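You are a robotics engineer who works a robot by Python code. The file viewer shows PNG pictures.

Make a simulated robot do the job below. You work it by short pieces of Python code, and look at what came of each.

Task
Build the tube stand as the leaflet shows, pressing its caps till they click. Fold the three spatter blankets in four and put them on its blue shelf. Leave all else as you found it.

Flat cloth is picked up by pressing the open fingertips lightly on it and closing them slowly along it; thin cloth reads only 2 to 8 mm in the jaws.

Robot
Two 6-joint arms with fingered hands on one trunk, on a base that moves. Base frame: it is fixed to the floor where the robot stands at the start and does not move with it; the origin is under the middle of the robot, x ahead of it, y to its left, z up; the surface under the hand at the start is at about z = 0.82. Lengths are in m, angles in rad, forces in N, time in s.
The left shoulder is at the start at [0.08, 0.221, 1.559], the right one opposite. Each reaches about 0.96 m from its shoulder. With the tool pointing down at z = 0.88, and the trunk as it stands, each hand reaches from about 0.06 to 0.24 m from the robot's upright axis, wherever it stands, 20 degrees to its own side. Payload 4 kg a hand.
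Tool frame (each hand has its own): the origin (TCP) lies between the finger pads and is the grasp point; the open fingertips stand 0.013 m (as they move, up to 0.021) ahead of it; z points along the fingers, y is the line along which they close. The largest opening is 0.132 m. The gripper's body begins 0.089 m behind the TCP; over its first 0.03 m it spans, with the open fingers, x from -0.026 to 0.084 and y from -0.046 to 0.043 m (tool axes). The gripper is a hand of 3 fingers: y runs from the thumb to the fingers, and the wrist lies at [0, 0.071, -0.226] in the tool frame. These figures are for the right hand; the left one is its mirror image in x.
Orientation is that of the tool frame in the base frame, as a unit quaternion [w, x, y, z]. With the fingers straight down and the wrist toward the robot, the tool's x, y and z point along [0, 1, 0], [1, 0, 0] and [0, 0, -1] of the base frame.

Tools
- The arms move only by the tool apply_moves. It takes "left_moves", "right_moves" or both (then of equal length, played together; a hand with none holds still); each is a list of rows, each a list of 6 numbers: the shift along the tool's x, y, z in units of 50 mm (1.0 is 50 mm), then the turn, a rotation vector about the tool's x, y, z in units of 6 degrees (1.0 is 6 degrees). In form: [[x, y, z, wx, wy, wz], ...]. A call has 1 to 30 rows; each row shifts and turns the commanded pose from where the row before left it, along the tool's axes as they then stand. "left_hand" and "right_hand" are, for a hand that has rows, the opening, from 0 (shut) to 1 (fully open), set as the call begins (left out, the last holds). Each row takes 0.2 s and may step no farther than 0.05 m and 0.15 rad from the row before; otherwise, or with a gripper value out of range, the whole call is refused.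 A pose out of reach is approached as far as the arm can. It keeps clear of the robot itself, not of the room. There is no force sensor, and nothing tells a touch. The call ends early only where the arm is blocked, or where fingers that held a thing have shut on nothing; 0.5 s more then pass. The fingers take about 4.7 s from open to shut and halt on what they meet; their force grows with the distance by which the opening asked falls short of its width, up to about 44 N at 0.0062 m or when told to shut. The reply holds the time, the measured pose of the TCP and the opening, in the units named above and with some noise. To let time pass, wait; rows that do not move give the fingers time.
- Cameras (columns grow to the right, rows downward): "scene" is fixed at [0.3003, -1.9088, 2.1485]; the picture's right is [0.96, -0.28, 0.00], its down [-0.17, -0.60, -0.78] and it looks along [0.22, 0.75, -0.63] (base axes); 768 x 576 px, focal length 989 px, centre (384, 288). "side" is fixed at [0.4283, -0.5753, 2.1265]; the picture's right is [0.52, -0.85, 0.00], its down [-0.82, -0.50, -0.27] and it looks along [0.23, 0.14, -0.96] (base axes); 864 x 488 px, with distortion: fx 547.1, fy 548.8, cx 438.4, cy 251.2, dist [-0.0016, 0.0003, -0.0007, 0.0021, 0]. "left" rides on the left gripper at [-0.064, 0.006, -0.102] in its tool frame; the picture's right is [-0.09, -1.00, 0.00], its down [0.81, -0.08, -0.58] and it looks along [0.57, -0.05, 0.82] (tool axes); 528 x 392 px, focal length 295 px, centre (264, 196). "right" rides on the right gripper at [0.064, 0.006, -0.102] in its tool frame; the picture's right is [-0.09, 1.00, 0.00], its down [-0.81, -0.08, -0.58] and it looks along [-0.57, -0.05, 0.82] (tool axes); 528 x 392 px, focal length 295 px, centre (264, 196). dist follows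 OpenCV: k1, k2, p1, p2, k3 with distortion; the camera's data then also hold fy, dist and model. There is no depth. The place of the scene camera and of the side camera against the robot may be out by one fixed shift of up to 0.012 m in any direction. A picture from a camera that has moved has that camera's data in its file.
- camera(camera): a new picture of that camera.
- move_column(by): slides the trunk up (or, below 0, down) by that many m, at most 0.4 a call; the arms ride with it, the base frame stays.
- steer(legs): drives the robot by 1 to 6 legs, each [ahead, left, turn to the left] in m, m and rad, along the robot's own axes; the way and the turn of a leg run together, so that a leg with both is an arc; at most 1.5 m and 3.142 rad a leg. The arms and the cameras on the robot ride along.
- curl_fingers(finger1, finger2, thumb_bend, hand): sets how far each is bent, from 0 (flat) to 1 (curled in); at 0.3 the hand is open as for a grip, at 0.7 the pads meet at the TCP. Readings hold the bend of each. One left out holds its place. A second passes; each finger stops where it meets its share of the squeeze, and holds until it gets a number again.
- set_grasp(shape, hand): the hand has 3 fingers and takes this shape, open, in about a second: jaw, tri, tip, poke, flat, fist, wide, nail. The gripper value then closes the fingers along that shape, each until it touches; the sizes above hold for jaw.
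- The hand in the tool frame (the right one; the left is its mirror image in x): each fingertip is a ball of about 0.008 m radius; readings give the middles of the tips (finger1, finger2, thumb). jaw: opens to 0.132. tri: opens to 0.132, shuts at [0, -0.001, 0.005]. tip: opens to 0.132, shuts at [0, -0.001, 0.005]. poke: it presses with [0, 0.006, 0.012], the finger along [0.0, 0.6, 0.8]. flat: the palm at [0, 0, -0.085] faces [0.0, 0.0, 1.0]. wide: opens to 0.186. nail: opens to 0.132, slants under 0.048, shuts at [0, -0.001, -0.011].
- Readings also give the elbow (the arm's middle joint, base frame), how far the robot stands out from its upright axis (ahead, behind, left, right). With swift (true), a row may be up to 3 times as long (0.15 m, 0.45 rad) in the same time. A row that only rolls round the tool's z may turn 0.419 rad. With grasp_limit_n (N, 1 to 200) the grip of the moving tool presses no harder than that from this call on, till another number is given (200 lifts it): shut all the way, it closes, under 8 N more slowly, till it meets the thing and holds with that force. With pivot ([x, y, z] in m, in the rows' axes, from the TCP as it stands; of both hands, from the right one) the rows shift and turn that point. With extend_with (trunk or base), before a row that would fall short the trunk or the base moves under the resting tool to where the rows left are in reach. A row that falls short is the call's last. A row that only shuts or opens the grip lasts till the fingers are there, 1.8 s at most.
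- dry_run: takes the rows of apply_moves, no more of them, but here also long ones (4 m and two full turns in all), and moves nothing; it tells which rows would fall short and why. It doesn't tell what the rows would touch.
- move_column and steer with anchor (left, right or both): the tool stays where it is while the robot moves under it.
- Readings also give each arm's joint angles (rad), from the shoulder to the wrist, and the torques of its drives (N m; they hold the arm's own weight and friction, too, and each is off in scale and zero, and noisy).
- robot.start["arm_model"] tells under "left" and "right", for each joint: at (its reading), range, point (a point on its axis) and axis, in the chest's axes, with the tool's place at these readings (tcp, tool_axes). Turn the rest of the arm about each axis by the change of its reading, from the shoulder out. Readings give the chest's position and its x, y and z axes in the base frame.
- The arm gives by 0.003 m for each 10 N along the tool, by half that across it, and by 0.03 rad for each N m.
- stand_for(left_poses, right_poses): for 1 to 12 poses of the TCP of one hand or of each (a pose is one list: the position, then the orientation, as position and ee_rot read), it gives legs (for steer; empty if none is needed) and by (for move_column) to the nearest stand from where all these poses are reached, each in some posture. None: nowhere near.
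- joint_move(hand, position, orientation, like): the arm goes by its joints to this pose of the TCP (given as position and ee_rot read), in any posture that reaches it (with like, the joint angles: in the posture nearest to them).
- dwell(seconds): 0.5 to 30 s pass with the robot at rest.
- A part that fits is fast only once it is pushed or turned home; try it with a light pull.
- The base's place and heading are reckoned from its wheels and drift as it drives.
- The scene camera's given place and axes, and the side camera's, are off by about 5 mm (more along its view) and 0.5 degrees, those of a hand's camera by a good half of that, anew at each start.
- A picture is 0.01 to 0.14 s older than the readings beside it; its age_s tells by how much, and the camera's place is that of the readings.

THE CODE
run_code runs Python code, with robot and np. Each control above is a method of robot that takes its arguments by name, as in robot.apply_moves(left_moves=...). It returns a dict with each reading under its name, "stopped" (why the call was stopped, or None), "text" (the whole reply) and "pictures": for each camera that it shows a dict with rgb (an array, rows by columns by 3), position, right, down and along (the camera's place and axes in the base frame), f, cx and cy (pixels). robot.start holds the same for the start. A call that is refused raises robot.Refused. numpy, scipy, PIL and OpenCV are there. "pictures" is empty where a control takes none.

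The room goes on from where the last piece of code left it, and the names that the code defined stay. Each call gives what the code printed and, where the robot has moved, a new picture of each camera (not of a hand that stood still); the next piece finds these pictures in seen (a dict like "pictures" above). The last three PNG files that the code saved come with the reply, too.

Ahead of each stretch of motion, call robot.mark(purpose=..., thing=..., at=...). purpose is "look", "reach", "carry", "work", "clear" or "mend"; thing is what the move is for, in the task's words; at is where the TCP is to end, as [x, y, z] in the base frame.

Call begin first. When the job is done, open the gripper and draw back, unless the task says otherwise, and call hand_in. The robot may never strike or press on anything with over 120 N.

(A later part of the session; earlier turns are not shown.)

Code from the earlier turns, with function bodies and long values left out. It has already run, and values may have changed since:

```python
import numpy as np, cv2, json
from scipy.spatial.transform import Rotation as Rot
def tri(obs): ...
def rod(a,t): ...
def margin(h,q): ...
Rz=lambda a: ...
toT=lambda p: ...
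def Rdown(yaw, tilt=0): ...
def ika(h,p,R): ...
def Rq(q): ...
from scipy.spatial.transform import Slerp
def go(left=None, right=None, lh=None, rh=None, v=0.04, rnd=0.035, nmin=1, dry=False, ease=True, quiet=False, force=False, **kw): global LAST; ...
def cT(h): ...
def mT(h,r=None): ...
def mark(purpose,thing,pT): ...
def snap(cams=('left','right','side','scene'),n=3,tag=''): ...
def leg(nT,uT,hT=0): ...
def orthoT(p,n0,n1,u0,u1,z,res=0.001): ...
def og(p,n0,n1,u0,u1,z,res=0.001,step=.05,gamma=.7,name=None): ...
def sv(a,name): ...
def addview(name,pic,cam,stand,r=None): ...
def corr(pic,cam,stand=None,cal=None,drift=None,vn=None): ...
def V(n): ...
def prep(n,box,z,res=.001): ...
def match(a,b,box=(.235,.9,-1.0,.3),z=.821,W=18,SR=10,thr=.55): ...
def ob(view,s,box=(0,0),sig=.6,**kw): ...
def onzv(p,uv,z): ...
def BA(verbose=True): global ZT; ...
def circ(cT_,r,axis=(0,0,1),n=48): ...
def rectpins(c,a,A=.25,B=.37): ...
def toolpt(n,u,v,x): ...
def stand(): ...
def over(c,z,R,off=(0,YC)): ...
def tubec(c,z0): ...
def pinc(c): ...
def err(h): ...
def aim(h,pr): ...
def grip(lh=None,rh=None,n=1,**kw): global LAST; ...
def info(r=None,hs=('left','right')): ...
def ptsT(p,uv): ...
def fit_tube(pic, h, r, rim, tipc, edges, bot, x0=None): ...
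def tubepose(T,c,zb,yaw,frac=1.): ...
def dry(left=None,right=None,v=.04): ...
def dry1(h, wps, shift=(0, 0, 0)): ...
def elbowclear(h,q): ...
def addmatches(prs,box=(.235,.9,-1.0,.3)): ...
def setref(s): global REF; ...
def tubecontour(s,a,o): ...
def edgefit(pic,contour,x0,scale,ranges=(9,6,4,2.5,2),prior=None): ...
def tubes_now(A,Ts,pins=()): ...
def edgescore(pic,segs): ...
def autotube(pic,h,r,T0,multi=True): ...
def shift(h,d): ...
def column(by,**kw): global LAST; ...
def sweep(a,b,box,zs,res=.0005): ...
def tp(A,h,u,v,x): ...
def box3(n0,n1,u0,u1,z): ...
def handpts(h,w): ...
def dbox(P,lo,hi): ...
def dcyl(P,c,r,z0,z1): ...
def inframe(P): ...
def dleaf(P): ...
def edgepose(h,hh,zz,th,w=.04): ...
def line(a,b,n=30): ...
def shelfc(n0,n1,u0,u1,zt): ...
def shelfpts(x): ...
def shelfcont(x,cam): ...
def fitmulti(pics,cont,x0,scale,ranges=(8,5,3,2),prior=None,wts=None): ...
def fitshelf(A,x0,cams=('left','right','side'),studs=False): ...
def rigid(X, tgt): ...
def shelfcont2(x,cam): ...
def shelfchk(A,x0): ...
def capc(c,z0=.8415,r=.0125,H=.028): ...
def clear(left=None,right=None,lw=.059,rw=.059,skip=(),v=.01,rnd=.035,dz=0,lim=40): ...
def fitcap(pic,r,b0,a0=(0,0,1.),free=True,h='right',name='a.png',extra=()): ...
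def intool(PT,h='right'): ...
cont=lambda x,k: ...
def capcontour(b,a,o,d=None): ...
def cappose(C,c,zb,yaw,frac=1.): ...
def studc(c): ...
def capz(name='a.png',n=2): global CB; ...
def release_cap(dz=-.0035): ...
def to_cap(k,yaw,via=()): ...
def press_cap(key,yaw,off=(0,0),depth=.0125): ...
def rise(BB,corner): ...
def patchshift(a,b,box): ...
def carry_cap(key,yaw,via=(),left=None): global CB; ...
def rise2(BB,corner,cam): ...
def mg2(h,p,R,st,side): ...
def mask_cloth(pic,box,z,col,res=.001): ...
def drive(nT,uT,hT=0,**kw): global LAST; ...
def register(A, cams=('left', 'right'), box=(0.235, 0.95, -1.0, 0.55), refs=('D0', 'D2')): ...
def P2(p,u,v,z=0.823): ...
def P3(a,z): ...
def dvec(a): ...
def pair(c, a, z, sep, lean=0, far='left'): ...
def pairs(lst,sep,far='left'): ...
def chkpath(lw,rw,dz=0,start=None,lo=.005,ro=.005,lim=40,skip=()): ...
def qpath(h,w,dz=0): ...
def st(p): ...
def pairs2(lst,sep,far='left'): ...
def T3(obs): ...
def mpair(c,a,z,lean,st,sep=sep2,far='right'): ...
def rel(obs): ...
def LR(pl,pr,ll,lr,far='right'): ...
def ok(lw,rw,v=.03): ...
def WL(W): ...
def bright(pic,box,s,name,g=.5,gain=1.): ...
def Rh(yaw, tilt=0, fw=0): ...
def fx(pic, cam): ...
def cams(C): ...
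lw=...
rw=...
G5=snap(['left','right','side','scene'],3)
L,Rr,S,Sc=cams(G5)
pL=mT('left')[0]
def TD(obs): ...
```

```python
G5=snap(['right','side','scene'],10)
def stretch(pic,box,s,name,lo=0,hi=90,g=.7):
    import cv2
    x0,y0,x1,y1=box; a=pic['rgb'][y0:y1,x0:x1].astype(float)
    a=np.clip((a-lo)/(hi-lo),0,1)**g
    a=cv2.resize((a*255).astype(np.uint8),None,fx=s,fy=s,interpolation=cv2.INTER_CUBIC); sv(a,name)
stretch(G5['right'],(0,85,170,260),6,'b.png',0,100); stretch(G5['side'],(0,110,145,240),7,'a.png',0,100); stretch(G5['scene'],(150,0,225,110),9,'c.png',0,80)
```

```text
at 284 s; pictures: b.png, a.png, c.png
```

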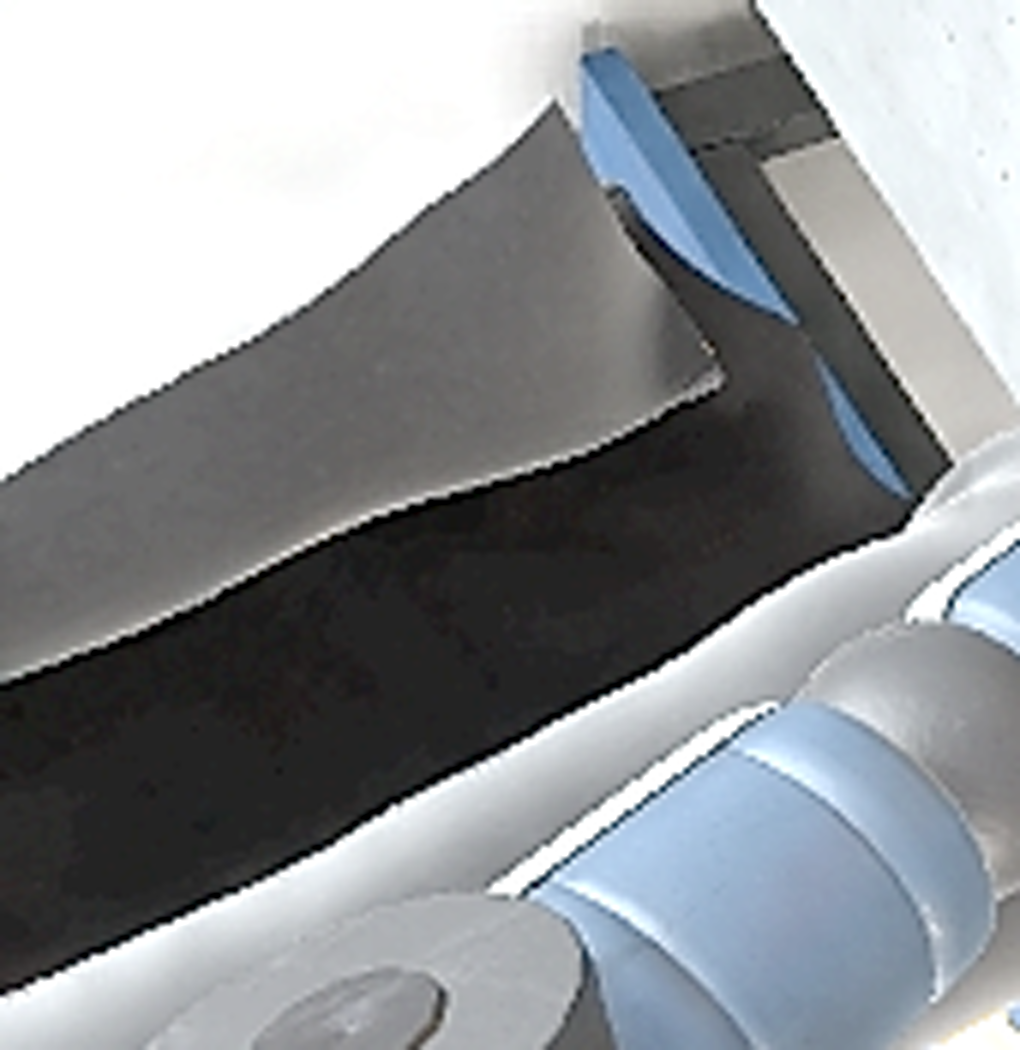

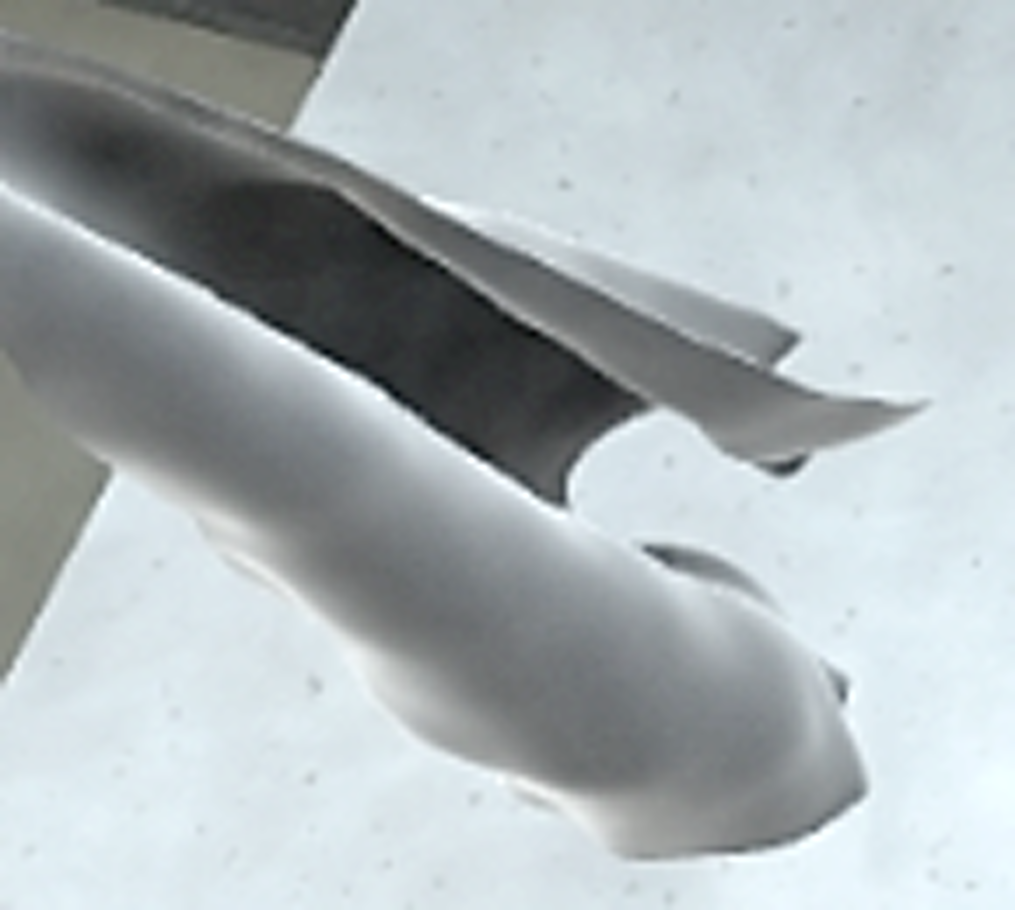

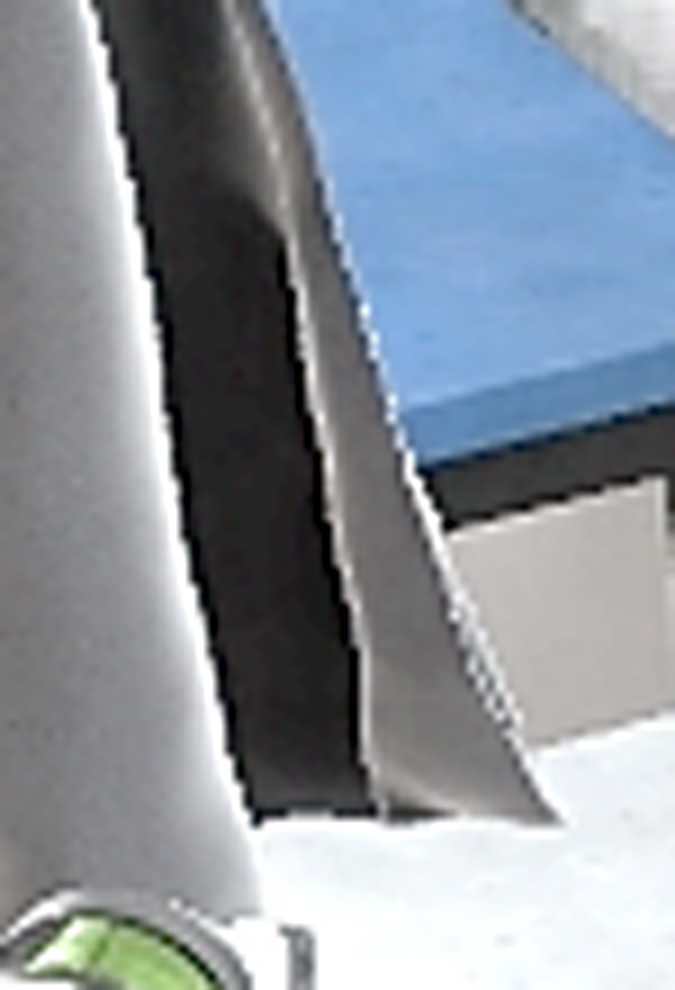

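```python
def Rzy(z,y):
    z=np.array(z,float); z/=np.linalg.norm(z); y=np.array(y,float); y-=z*(y@z); y/=np.linalg.norm(y); return np.array([np.cross(y,z),y,z]).T
def Rpt(az,el,yaz):
    # fingers point at azimuth az, el degrees below level; tool y level, toward azimuth yaz
    return Rzy(np.r_[dvec(az)*np.cos(np.radians(el)),-np.sin(np.radians(el))],np.r_[dvec(yaz),0])
def sols(h,p,R,st_=None):
    st_=st_ or stand(); Rc=Rz(st_[2]); s=ika(h,Rc.T@(np.array(p)-[st_[0],st_[1],st_[3]])-[.0056,0,0],Rc.T@R)
    return ['m%.2f ec%.2f %s'%(margin(h,q),elbowclear(h,q),np.round(q,1)) for q in s if abs(q[0])<1.9]
for p,yaw,fw in [((.46,.2,1.26),95,25),((.46,.2,1.26),80,30),((.48,.17,1.27),95,25)]: print('L',p,yaw,sols('left',p,Rh(yaw,0,fw)))
for az in(70,90,110):
    for el in(0,25): print('R',az,el,sols('right',(.49,.10,1.0),Rpt(az,el,az+90)))
for a in(-30,-50):
    c=np.array([.47,.10]); d=dvec(a)
    for z in(1.14,.85):
        for yaw,tl in[(90+a,20),(90+a,35),(80,15)]: print(a,z,'L',yaw,tl,sols('left',P3(c-d*.13,z),Rdown(yaw,tl))[:1])
        print(a,z,'R',sols('right',P3(c+d*.13,z),Rdown(-90+a))[:2])
```

```text
L (0.46, 0.2, 1.26) 95 ['m0.25 ec0.26 [-0.3  0.2  2.3 -2.6  1.8 -1.1]', 'm0.25 ec0.26 [-0.3  0.2  2.3  0.6 -1.8  2. ]']
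L (0.46, 0.2, 1.26) 80 ['m0.15 ec0.26 [-0.3  0.2  2.3 -2.5  1.9 -1.3]', 'm0.15 ec0.26 [-0.3  0.2  2.3  0.6 -1.9  1.8]']
L (0.48, 0.17, 1.27) 95 ['m0.26 ec0.28 [-0.3  0.2  2.2  0.5 -1.7  2.1]', 'm0.26 ec0.28 [-0.3  0.2  2.2 -2.6  1.7 -1.1]']
R 70 0 ['m0.96 ec0.23 [ 0.   0.   1.  -0.8  0.7 -0.9]', 'm0.54 ec0.23 [ 0.   0.   1.   2.3 -0.7  2.2]']
R 70 25 ['m0.98 ec0.19 [-0.1 -0.1  1.4 -1.9  0.4 -0.1]', 'm-0.05 ec0.19 [-0.1 -0.1  1.4  1.3 -0.4  3. ]']
R 90 0 ['m0.60 ec0.32 [ 0.1  0.3  0.6  2.  -1.1  2.4]', 'm0.60 ec0.32 [ 0.1  0.3  0.6 -1.2  1.1 -0.7]']
R 90 25 ['m1.07 ec0.25 [ 0.1  0.1  1.2 -1.8  0.8 -0.3]', 'm0.19 ec0.25 [ 0.1  0.1  1.2  1.3 -0.8  2.8]']
R 110 0 []
R 110 25 ['m0.86 ec0.33 [ 0.1  0.3  0.9 -1.8  1.2 -0.5]', 'm0.38 ec0.33 [ 0.1  0.3  0.9  1.3 -1.2  2.6]']
-30 1.14 L 60 20 ['m-0.11 ec0.23 [-0.6  0.1  2.1 -2.7  2.1 -1.3]']
-30 1.14 L 60 35 ['m-0.10 ec0.22 [-0.7  0.1  2.   0.1 -2.1  1.8]']
-30 1.14 L 80 15 ['m0.03 ec0.23 [-0.5  0.1  2.1 -2.7  2.  -1. ]']
-30 1.14 R ['m0.48 ec0.35 [-0.1  0.4  1.5  0.5 -1.5  2.3]', 'm0.26 ec0.35 [-0.1  0.4  1.5 -2.6  1.5 -0.8]']
-30 0.85 L 60 20 ['m0.70 ec0.22 [-0.6  0.1  1.2  0.4 -1.3  1.5]']
-30 0.85 L 60 35 ['m0.76 ec0.22 [-0.7  0.1  1.2  0.1 -1.2  1.7]']
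-30 0.85 L 80 15 ['m0.81 ec0.22 [-0.5  0.1  1.2  0.4 -1.2  1.7]']
-30 0.85 R []
-50 1.14 L 40 20 ['m-0.26 ec0.24 [-0.4  0.1  2.  -2.7  2.3 -1.8]']
-50 1.14 L 40 35 ['m-0.15 ec0.22 [-0.6  0.1  2.1  0.1 -2.2  1.3]']
-50 1.14 L 80 15 ['m-0.01 ec0.24 [-0.4  0.1  2.  -2.7  2.  -1.1]']
-50 1.14 R ['m0.39 ec0.32 [-0.1  0.3  1.7  0.4 -1.5  2.6]', 'm0.09 ec0.32 [-0.1  0.3  1.7 -2.8  1.5 -0.5]']
-50 0.85 L 40 20 ['m0.55 ec0.23 [-0.4  0.1  1.2  0.3 -1.5  1.1]']
-50 0.85 L 40 35 ['m0.71 ec0.21 [-0.6  0.   1.2  0.1 -1.3  1.2]']
-50 0.85 L 80 15 ['m0.77 ec0.24 [-0.4  0.1  1.2  0.5 -1.2  1.6]']
-50 0.85 R ['m0.71 ec0.34 [-0.1  0.4  0.7  0.7 -0.6  2.1]', 'm0.38 ec0.34 [-0.1  0.4  0.7 -2.5  0.6 -1. ]']
at 284 s; pictures: none, as the robot has not moved
```

```python
RA=Rpt(92,18,182)
lw=[(np.array([.47,.19,1.27]),Rh(92,0,25))]
rw=[(np.array([.485,-.035,1.025]),RA)]
clear(lw,rw,.005,.06); qpath('right',rw)
if ok(lw,rw,v=.035):
    mark('reach','gray spatter blanket',(.49,.11,.99))
    r=go(lw,rw,rh=.45,v=.035)
    LAST=robot.dwell(seconds=3)
    G6=snap(['left','right','side','scene'],4)
    stretch(G6['right'],(0,0,528,392),2,'b.png',0,130); stretch(G6['side'],(0,110,200,280),5,'a.png',0,110); stretch(G6['scene'],(110,0,260,170),6,'c.png',0,100)
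```

```text
left margin 0.21 jump 0.02 elbow 0.280 {}
right margin 0.28 jump 0.03 elbow 0.141 {}
hand-hand 245
   right [ 0.485 -0.035  1.025] [ 0.4   0.19  1.09  1.41 -1.22  2.72] m 0.28 ec 0.30
dry: OK 15
left rows 15 margin 0.21 jump 0.04 q [-0.27  0.23  2.23  0.59 -1.8   2.03]
right rows 15 margin 0.28 jump 0.11 q [ 0.4   0.19  1.09  1.41 -1.22  2.72]
left T[0.4695 0.1917 1.2702] w0.0000 err(mm) [-0.5  1.7  0.2] rot(deg) [-0.2  0.   0. ]
right T[ 0.4846 -0.0348  1.0253] w0.0588 err(mm) [-0.4  0.2  0.3] rot(deg) [-0.2 -0.   0.1]
at 292 s; pictures: scene, right, left, side, b.png, a.png, c.png
```

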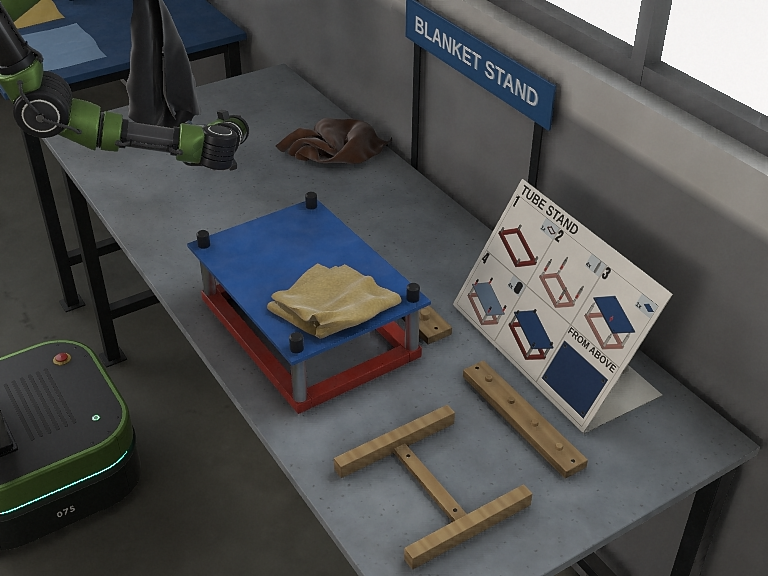

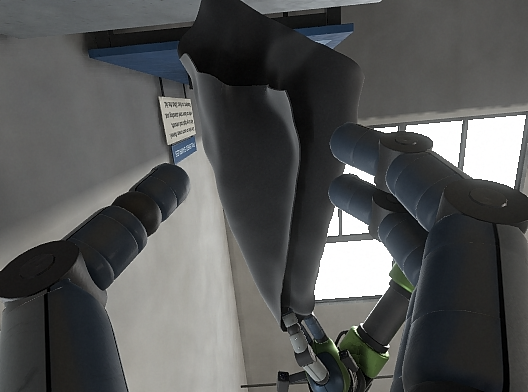

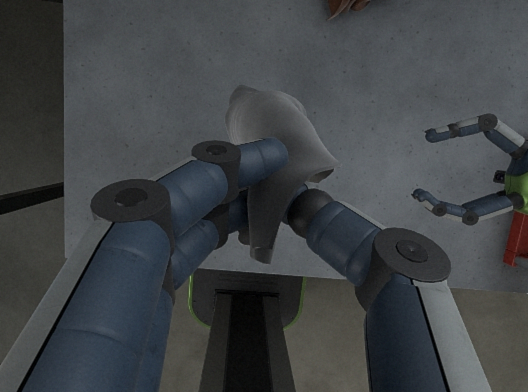

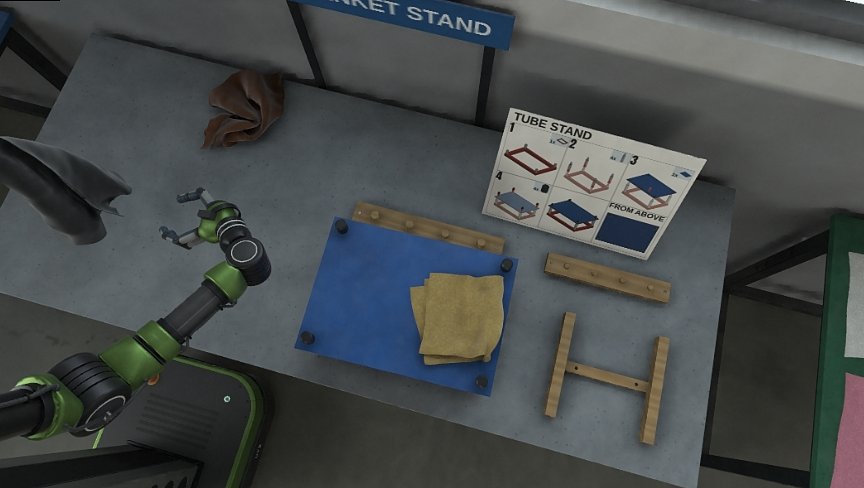

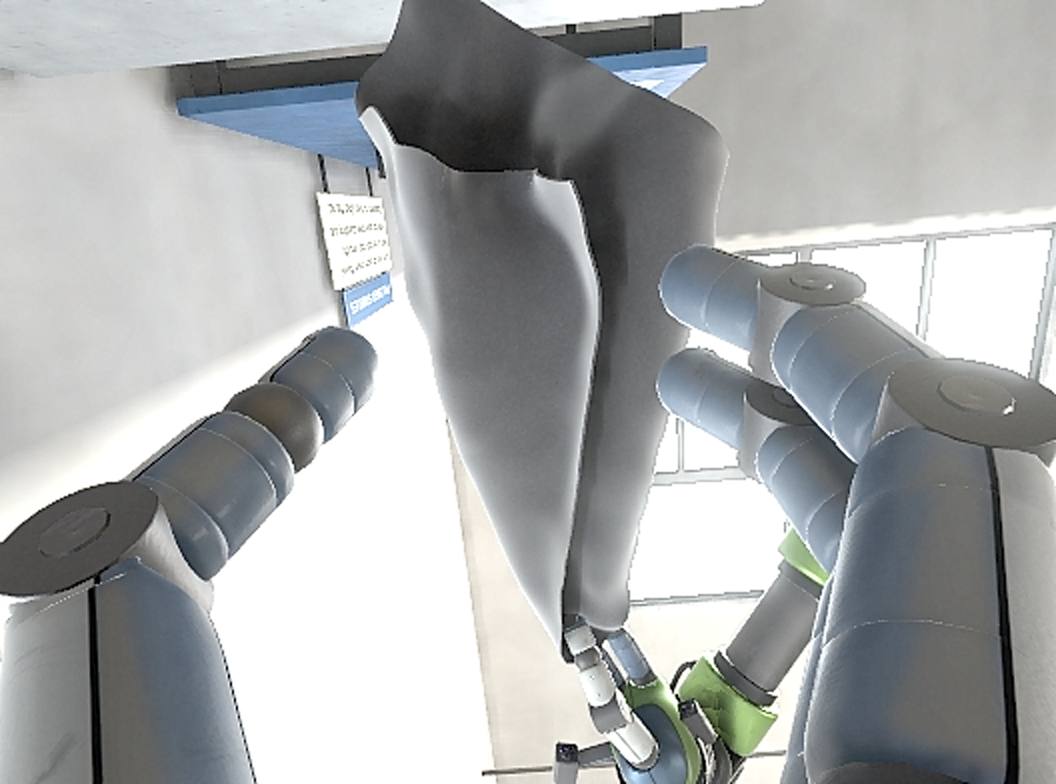

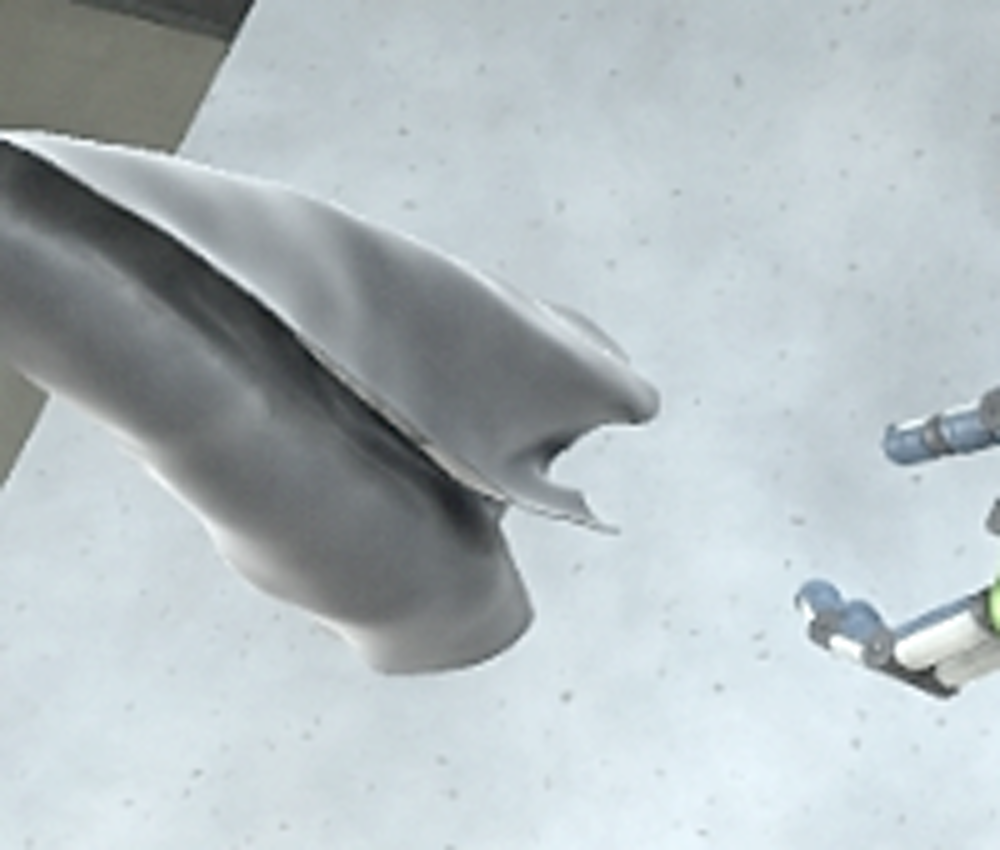

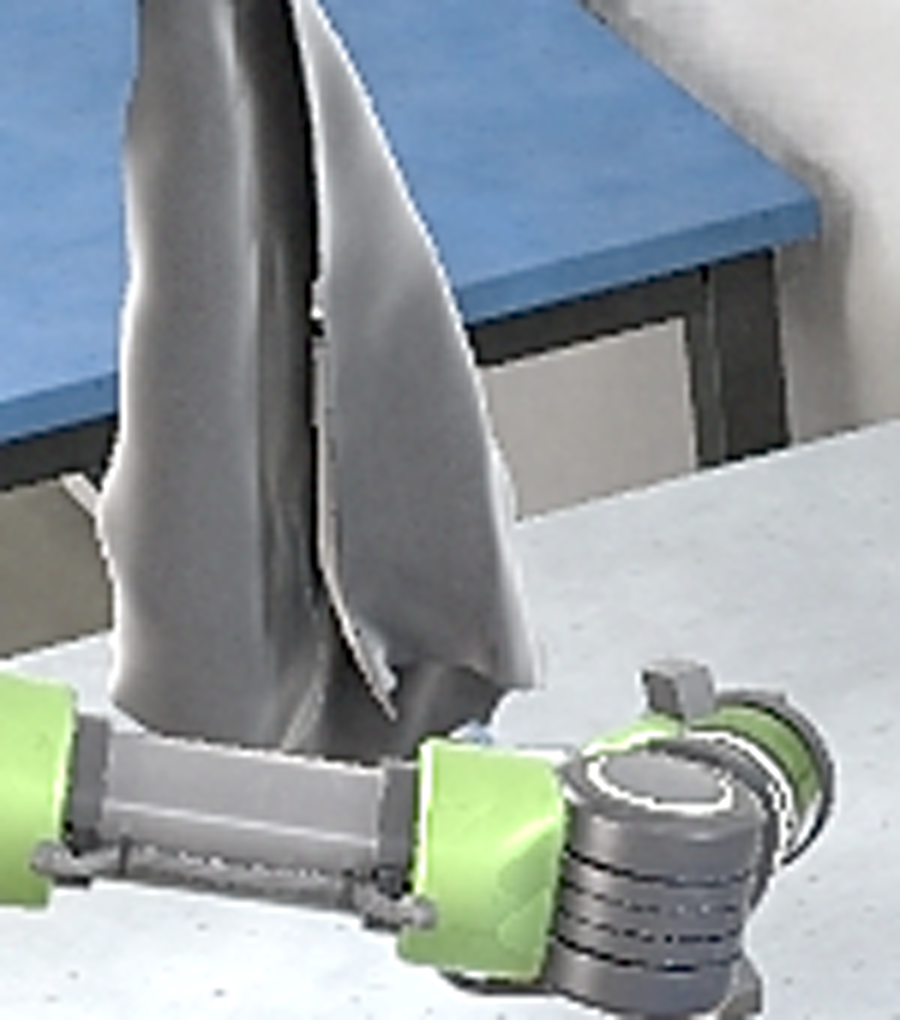

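```python
L,Rr,S,Sc=cams(G6); pL=mT('left')[0]
print('A',TD([(Rr,286,90),(S,617/5,110+531/5),(Sc,110+394/6,717/6)]))
print('kink',TD([(Rr,268,85),(S,580/5,110+495/5),(Sc,110+396/6,685/6)]))
print('B',TD([(Rr,228,86),(S,543/5,110+470/5)]))
print('C',TD([(Rr,182,54),(S,655/5,110+412/5),(Sc,110+535/6,686/6)]))
def curve3(pa,A_,pb,B_):
    # points of curve A_ (pixels in pa) matched to the polyline B_ in pb
    B_=np.array(B_,float); s=np.linspace(0,len(B_)-1,200); Bi=np.c_[np.interp(s,range(len(B_)),B_[:,0]),np.interp(s,range(len(B_)),B_[:,1])]
    for a in A_:
        best=min((tri([(pa,*a),(pb,*b)]) for b in Bi),key=lambda x:x[1].sum()); print('   ',toT(best[0]).round(4),(best[1]*1000).round(1))
curve3(S,[(560/5,110+517/5),(500/5,110+497/5),(440/5,110+462/5),(350/5,110+385/5)],Rr,[(286,90),(292,107),(297,130),(300,148),(298,175),(293,220),(287,270)])
```

```text
A (array([0.4607, 0.101 , 0.9848]), array([0.1, 0.2, 0.2]), 'dist 0.299')
kink (array([0.4736, 0.1299, 0.9792]), array([1.3, 1.6, 2.4]), 'dist 0.297')
B (array([0.4966, 0.1545, 0.9719]), array([16., 16.]), 'dist 0.301')
C (array([0.5362, 0.1364, 0.9501]), array([12.6, 11.2,  9.5]), 'dist 0.331')
    [0.4528 0.1009 1.0236] [0. 0.]
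    [0.4509 0.1167 1.0413] [0.1 0.1]
    [0.4533 0.1274 1.0684] [0.1 0.1]
    [0.4624 0.1319 1.1262] [0.1 0.1]
at 292 s; pictures: none, as the robot has not moved
```

```python
RA=Rpt(77,10,167); pA=np.array([.465,.122,1.004])
rw=[(pA-.07*RA[:,2],RA),(pA,RA)]
clear(None,rw,.005,.06); qpath('right',rw)
if ok(None,rw,v=.03):
    r=go(right=rw,v=.03)
    G7=snap(['left','right','side'],2)
    stretch(G7['right'],(0,0,528,392),2,'b.png',0,130); stretch(G7['side'],(0,110,200,280),5,'a.png',0,110)
```

```text
right margin 0.26 jump 0.04 elbow 0.198 {}
   right [0.449 0.055 1.016] [ 0.2  -0.1   1.31  1.72 -0.82  2.67] m 0.33 ec 0.19
   right [0.465 0.122 1.004] [-0.02 -0.05  1.23  1.9  -0.63  2.54] m 0.47 ec 0.21
dry: OK 7
right rows 7 margin 0.26 jump 0.13 q [-0.02 -0.05  1.23  1.9  -0.63  2.54]
right T[0.4644 0.1227 1.0038] w0.0589 err(mm) [-0.6  0.7 -0.2] rot(deg) [-0.2  0.2 -0.1]
at 295 s; pictures: scene, right, side, b.png, a.png
```

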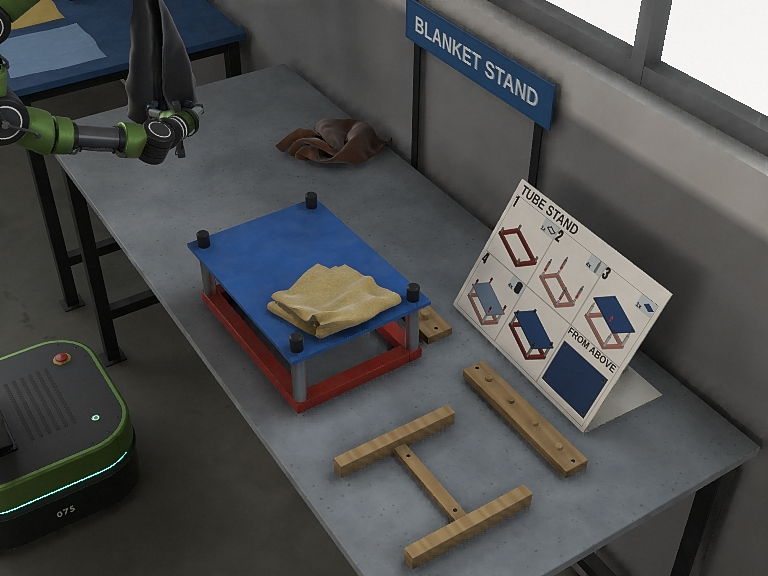

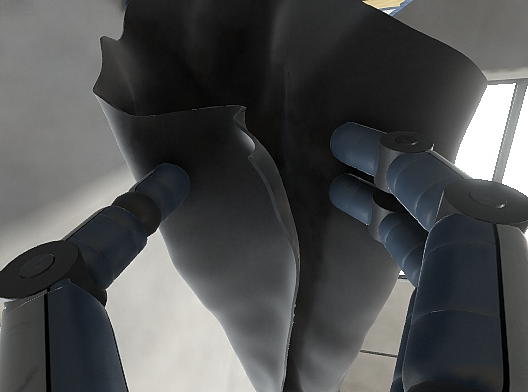

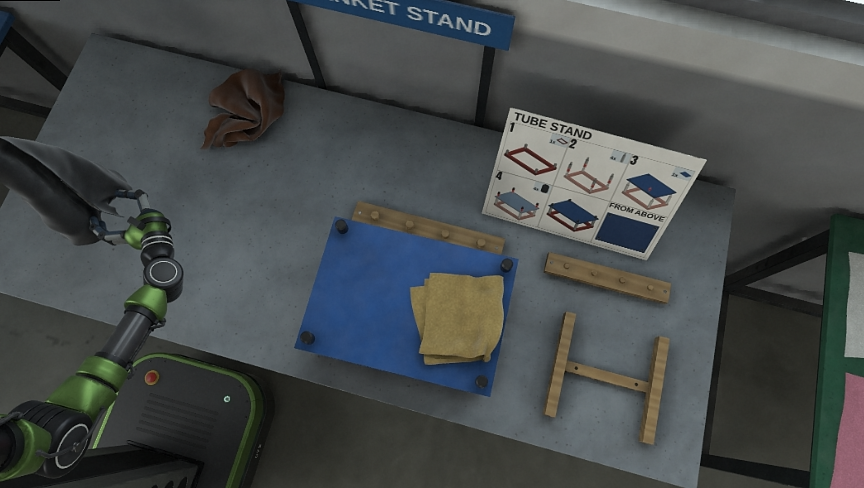

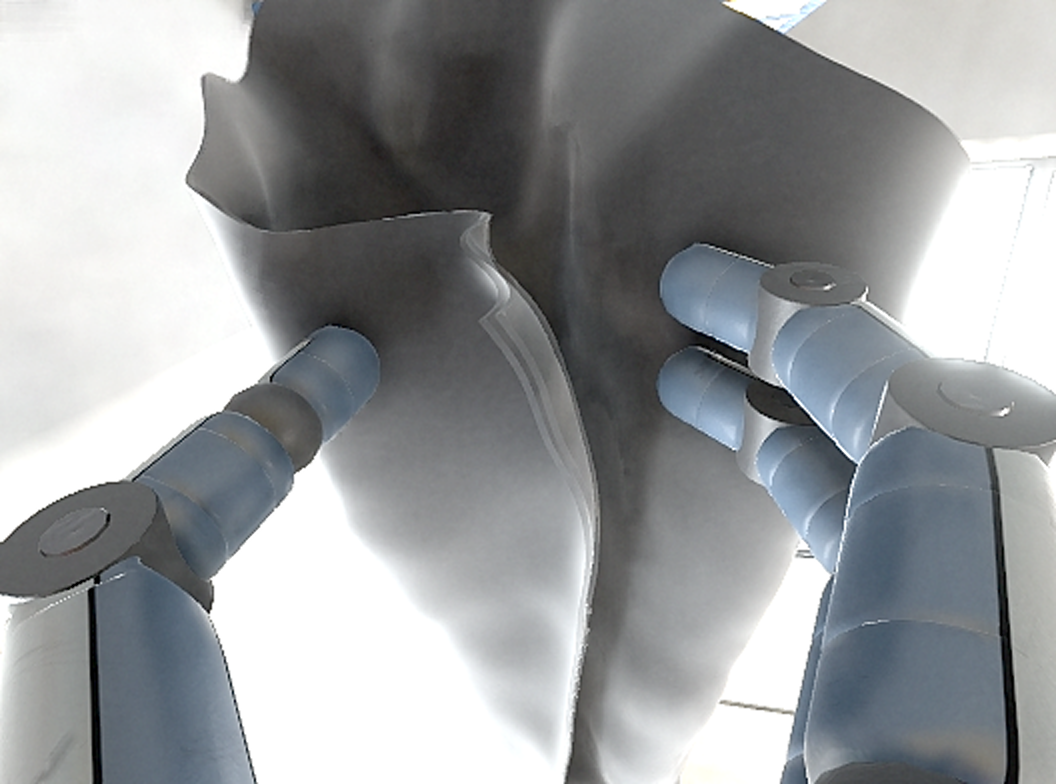

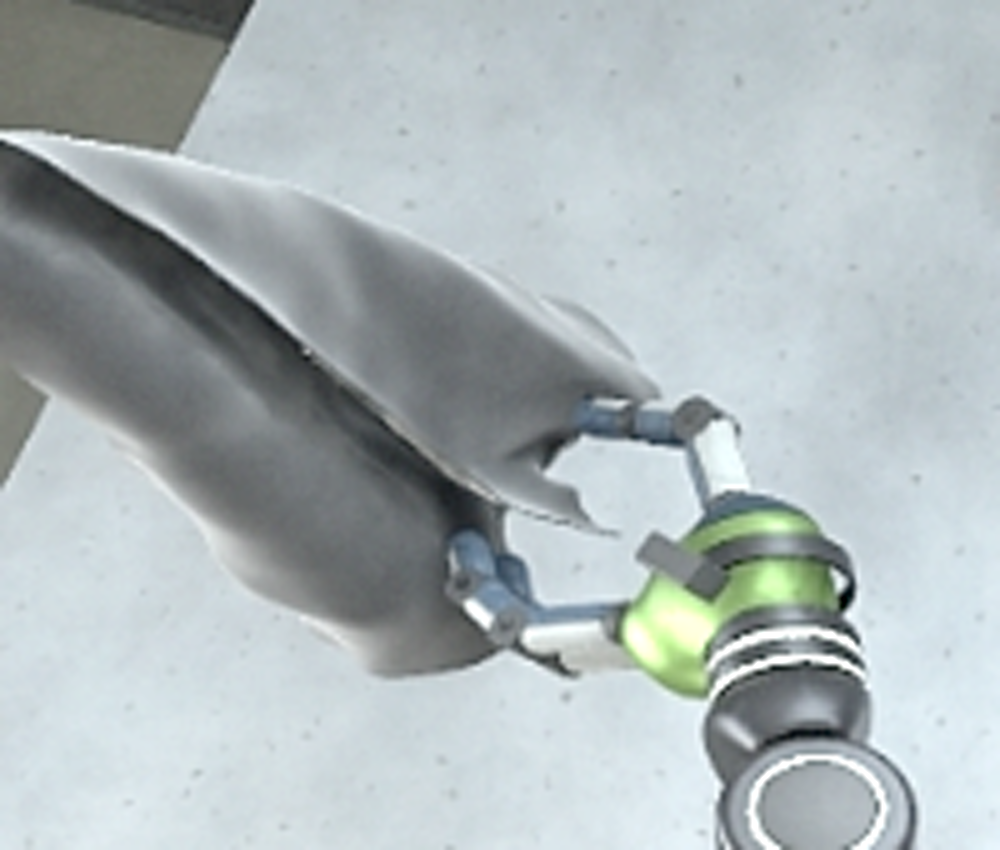

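```python
mark('work','gray spatter blanket',pA)
r=grip(rh=0,n=1)
if r['right_gripper_width']>.004: r=grip(rh=0,n=1)
print(r['right_fingertips'])
G7=snap(['right','side'],2)
stretch(G7['right'],(100,40,428,330),3,'b.png',0,130); stretch(G7['side'],(0,110,200,280),5,'a.png',0,110)
```

```text
right T[0.4646 0.1229 1.004 ] w0.0000 err(mm) [-0.4  0.9  0. ] rot(deg) [-0.2  0.2 -0.1]
[[0.012, 0.003, 0.0056], [-0.0112, 0.0033, 0.0042], [0.0007, -0.0038, 0.0034]]
at 300 s; pictures: scene, right, side, b.png, a.png
```

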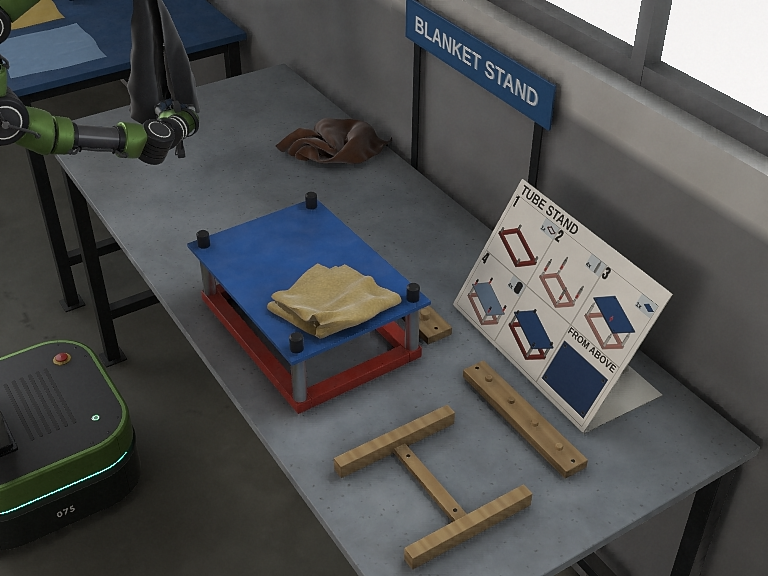

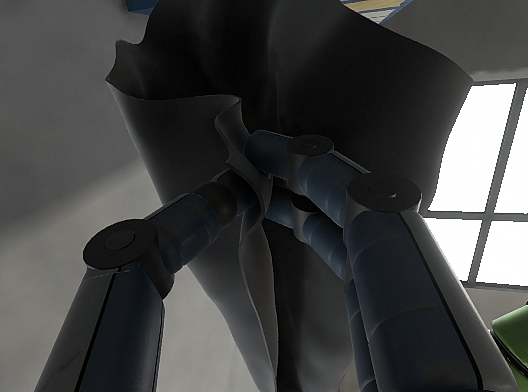

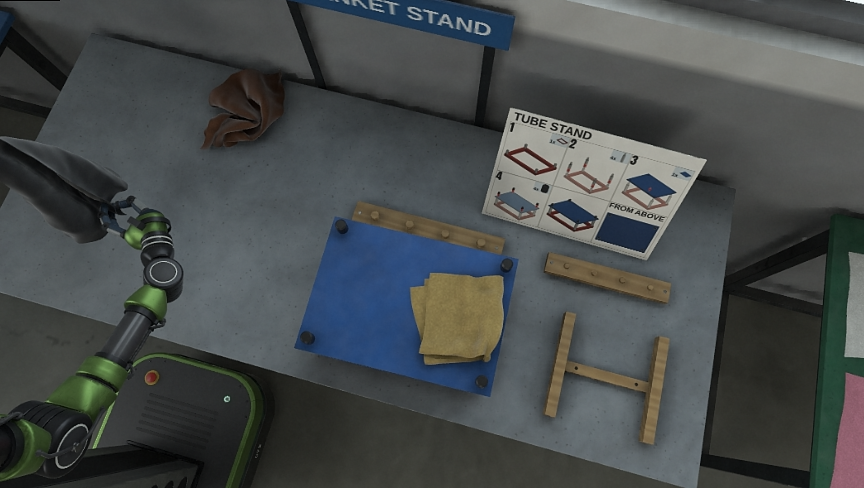

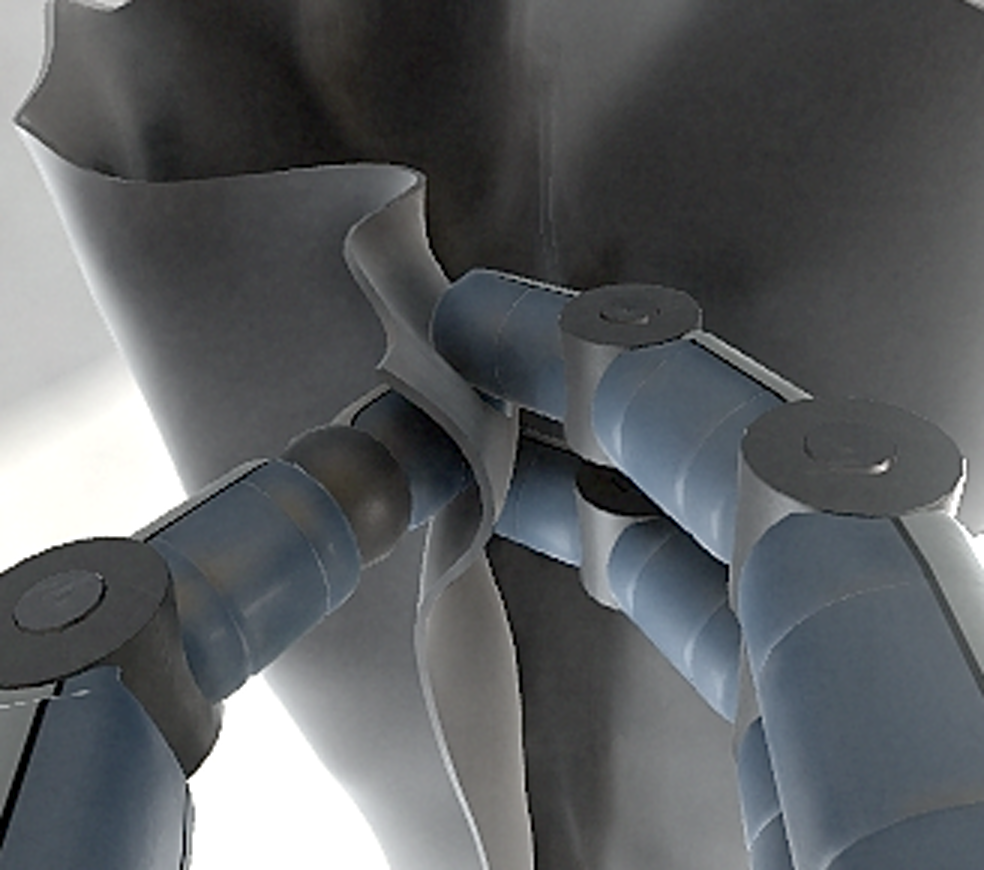

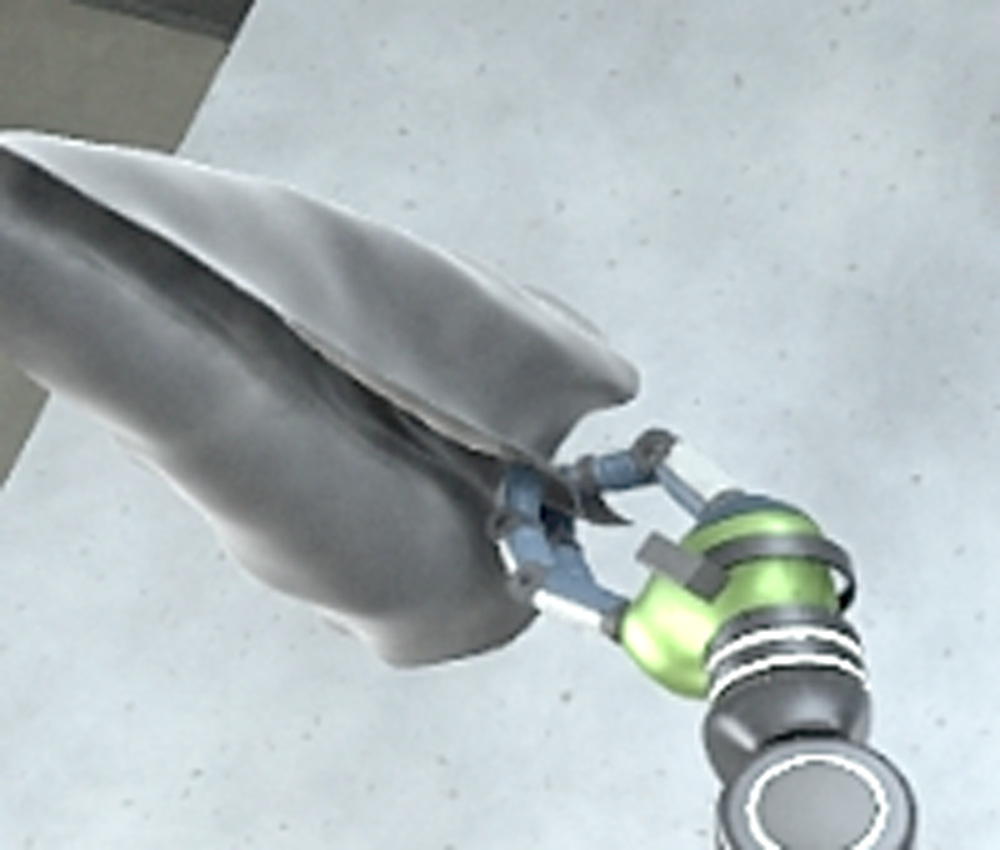

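```python
pl0,Rl0=cT('left'); pr0,Rr0=cT('right')
AG=-50; dG=dvec(AG); tG=dvec(AG+90); sepG=.274
CG=np.array([.44,.10]); cs=CG+.10*tG
plE=P3(cs-dG*sepG/2,1.19); prE=P3(cs+dG*sepG/2,1.19); RlE=Rh(75,0,25); RrE=Rdown(-90+AG)
def slerpR(Ra,Rb,s): return Slerp([0,1],Rot.from_matrix([Ra,Rb]))(s).as_matrix()
def swing(pl0,Rl0,pr0,Rr0,plE,RlE,prE,RrE,n=5,slack=.008):
    v0=pr0-pl0; v1=prE-plE; lw=[];rw=[]
    for s in np.linspace(0,1,n+1)[1:]:
        ax=np.cross(v0,v1); ang=np.arctan2(np.linalg.norm(ax),v0@v1); v=rod(ax/np.linalg.norm(ax),ang*s)@v0
        v*=((1-s)*np.linalg.norm(v0)+s*np.linalg.norm(v1)-slack*4*s*(1-s))/np.linalg.norm(v)
        pl=pl0+(plE-pl0)*s; lw.append((pl,slerpR(Rl0,RlE,s))); rw.append((pl+v,slerpR(Rr0,RrE,s)))
    return lw,rw
lw,rw=swing(pl0,Rl0,pr0,Rr0,plE,RlE,prE,RrE)
clear(lw,rw,.005,.005); qpath('left',lw); qpath('right',rw); ok(lw,rw,v=.04)
```

```text
left margin 0.09 jump 0.02 elbow 0.227 {}
right margin 0.17 jump 0.05 elbow 0.209 {}
hand-hand 190
   left [0.462 0.206 1.254] [-0.23  0.18  2.25  0.62 -1.82  1.95] m 0.19 ec 0.27
   left [0.453 0.222 1.238] [-0.19  0.14  2.25  0.65 -1.84  1.86] m 0.17 ec 0.26
   left [0.445 0.238 1.222] [-0.14  0.1   2.25  0.68 -1.86  1.77] m 0.14 ec 0.25
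   left [0.437 0.253 1.206] [-0.1   0.06  2.25  0.7  -1.89  1.67] m 0.12 ec 0.24
   left [0.429 0.269 1.19 ] [-0.06  0.02  2.25  0.71 -1.92  1.57] m 0.09 ec 0.23
   right [0.506 0.087 1.016] [ 0.07  0.06  1.29  1.42 -0.77  2.72] m 0.28 ec 0.24
   right [0.542 0.062 1.043] [ 0.08  0.18  1.37  1.07 -0.93  2.81] m 0.20 ec 0.28
   right [0.572 0.048 1.083] [ 0.03  0.3   1.45  0.79 -1.1   2.83] m 0.18 ec 0.32
   right [0.593 0.047 1.133] [-0.06  0.41  1.52  0.55 -1.28  2.79] m 0.21 ec 0.35
   right [0.605 0.059 1.19 ] [-0.18  0.52  1.57  0.32 -1.46  2.71] m 0.30 ec 0.37
dry: OK 15
at 300 s; pictures: scene, side
```

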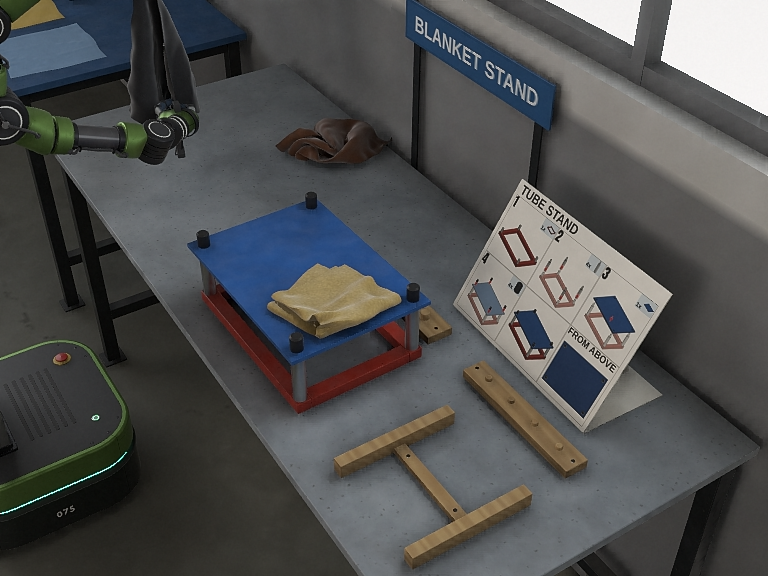

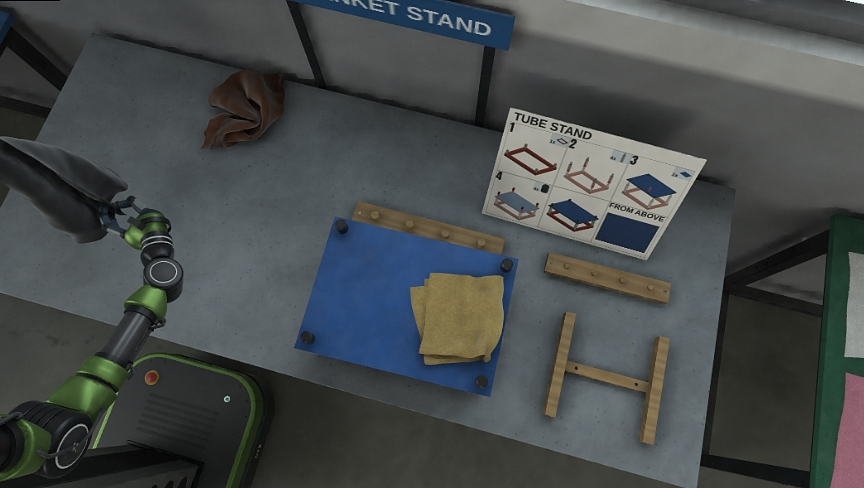

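```python
mark('work','gray spatter blanket',prE)
r=go(lw,rw,v=.04)
LAST=robot.dwell(seconds=1.5)
G8=snap(['left','right','side','scene'],2)
stretch(G8['scene'],(60,0,280,200),4,'c.png',0,110); stretch(G8['side'],(0,80,240,300),4,'a.png',0,130)
sv(np.hstack([bright(G8['left'],(0,0,528,392),1,None,.55,1.8),bright(G8['right'],(0,0,528,392),1,None,.6,1.2)]),'b.png')
```

```text
left rows 15 margin 0.09 jump 0.04 q [-0.06  0.02  2.25  0.71 -1.92  1.57]
right rows 15 margin 0.17 jump 0.17 q [-0.18  0.52  1.57  0.32 -1.46  2.71]
left T[0.4277 0.2707 1.1898] w0.0000 err(mm) [-0.9  1.4 -0.2] rot(deg) [-0.3  0.   0.2]
right T[0.6036 0.0608 1.1899] w0.0000 err(mm) [-1.   1.5 -0.1] rot(deg) [-0.4 -0.  -0. ]
at 307 s; pictures: scene, right, left, side, c.png, a.png, b.png
```

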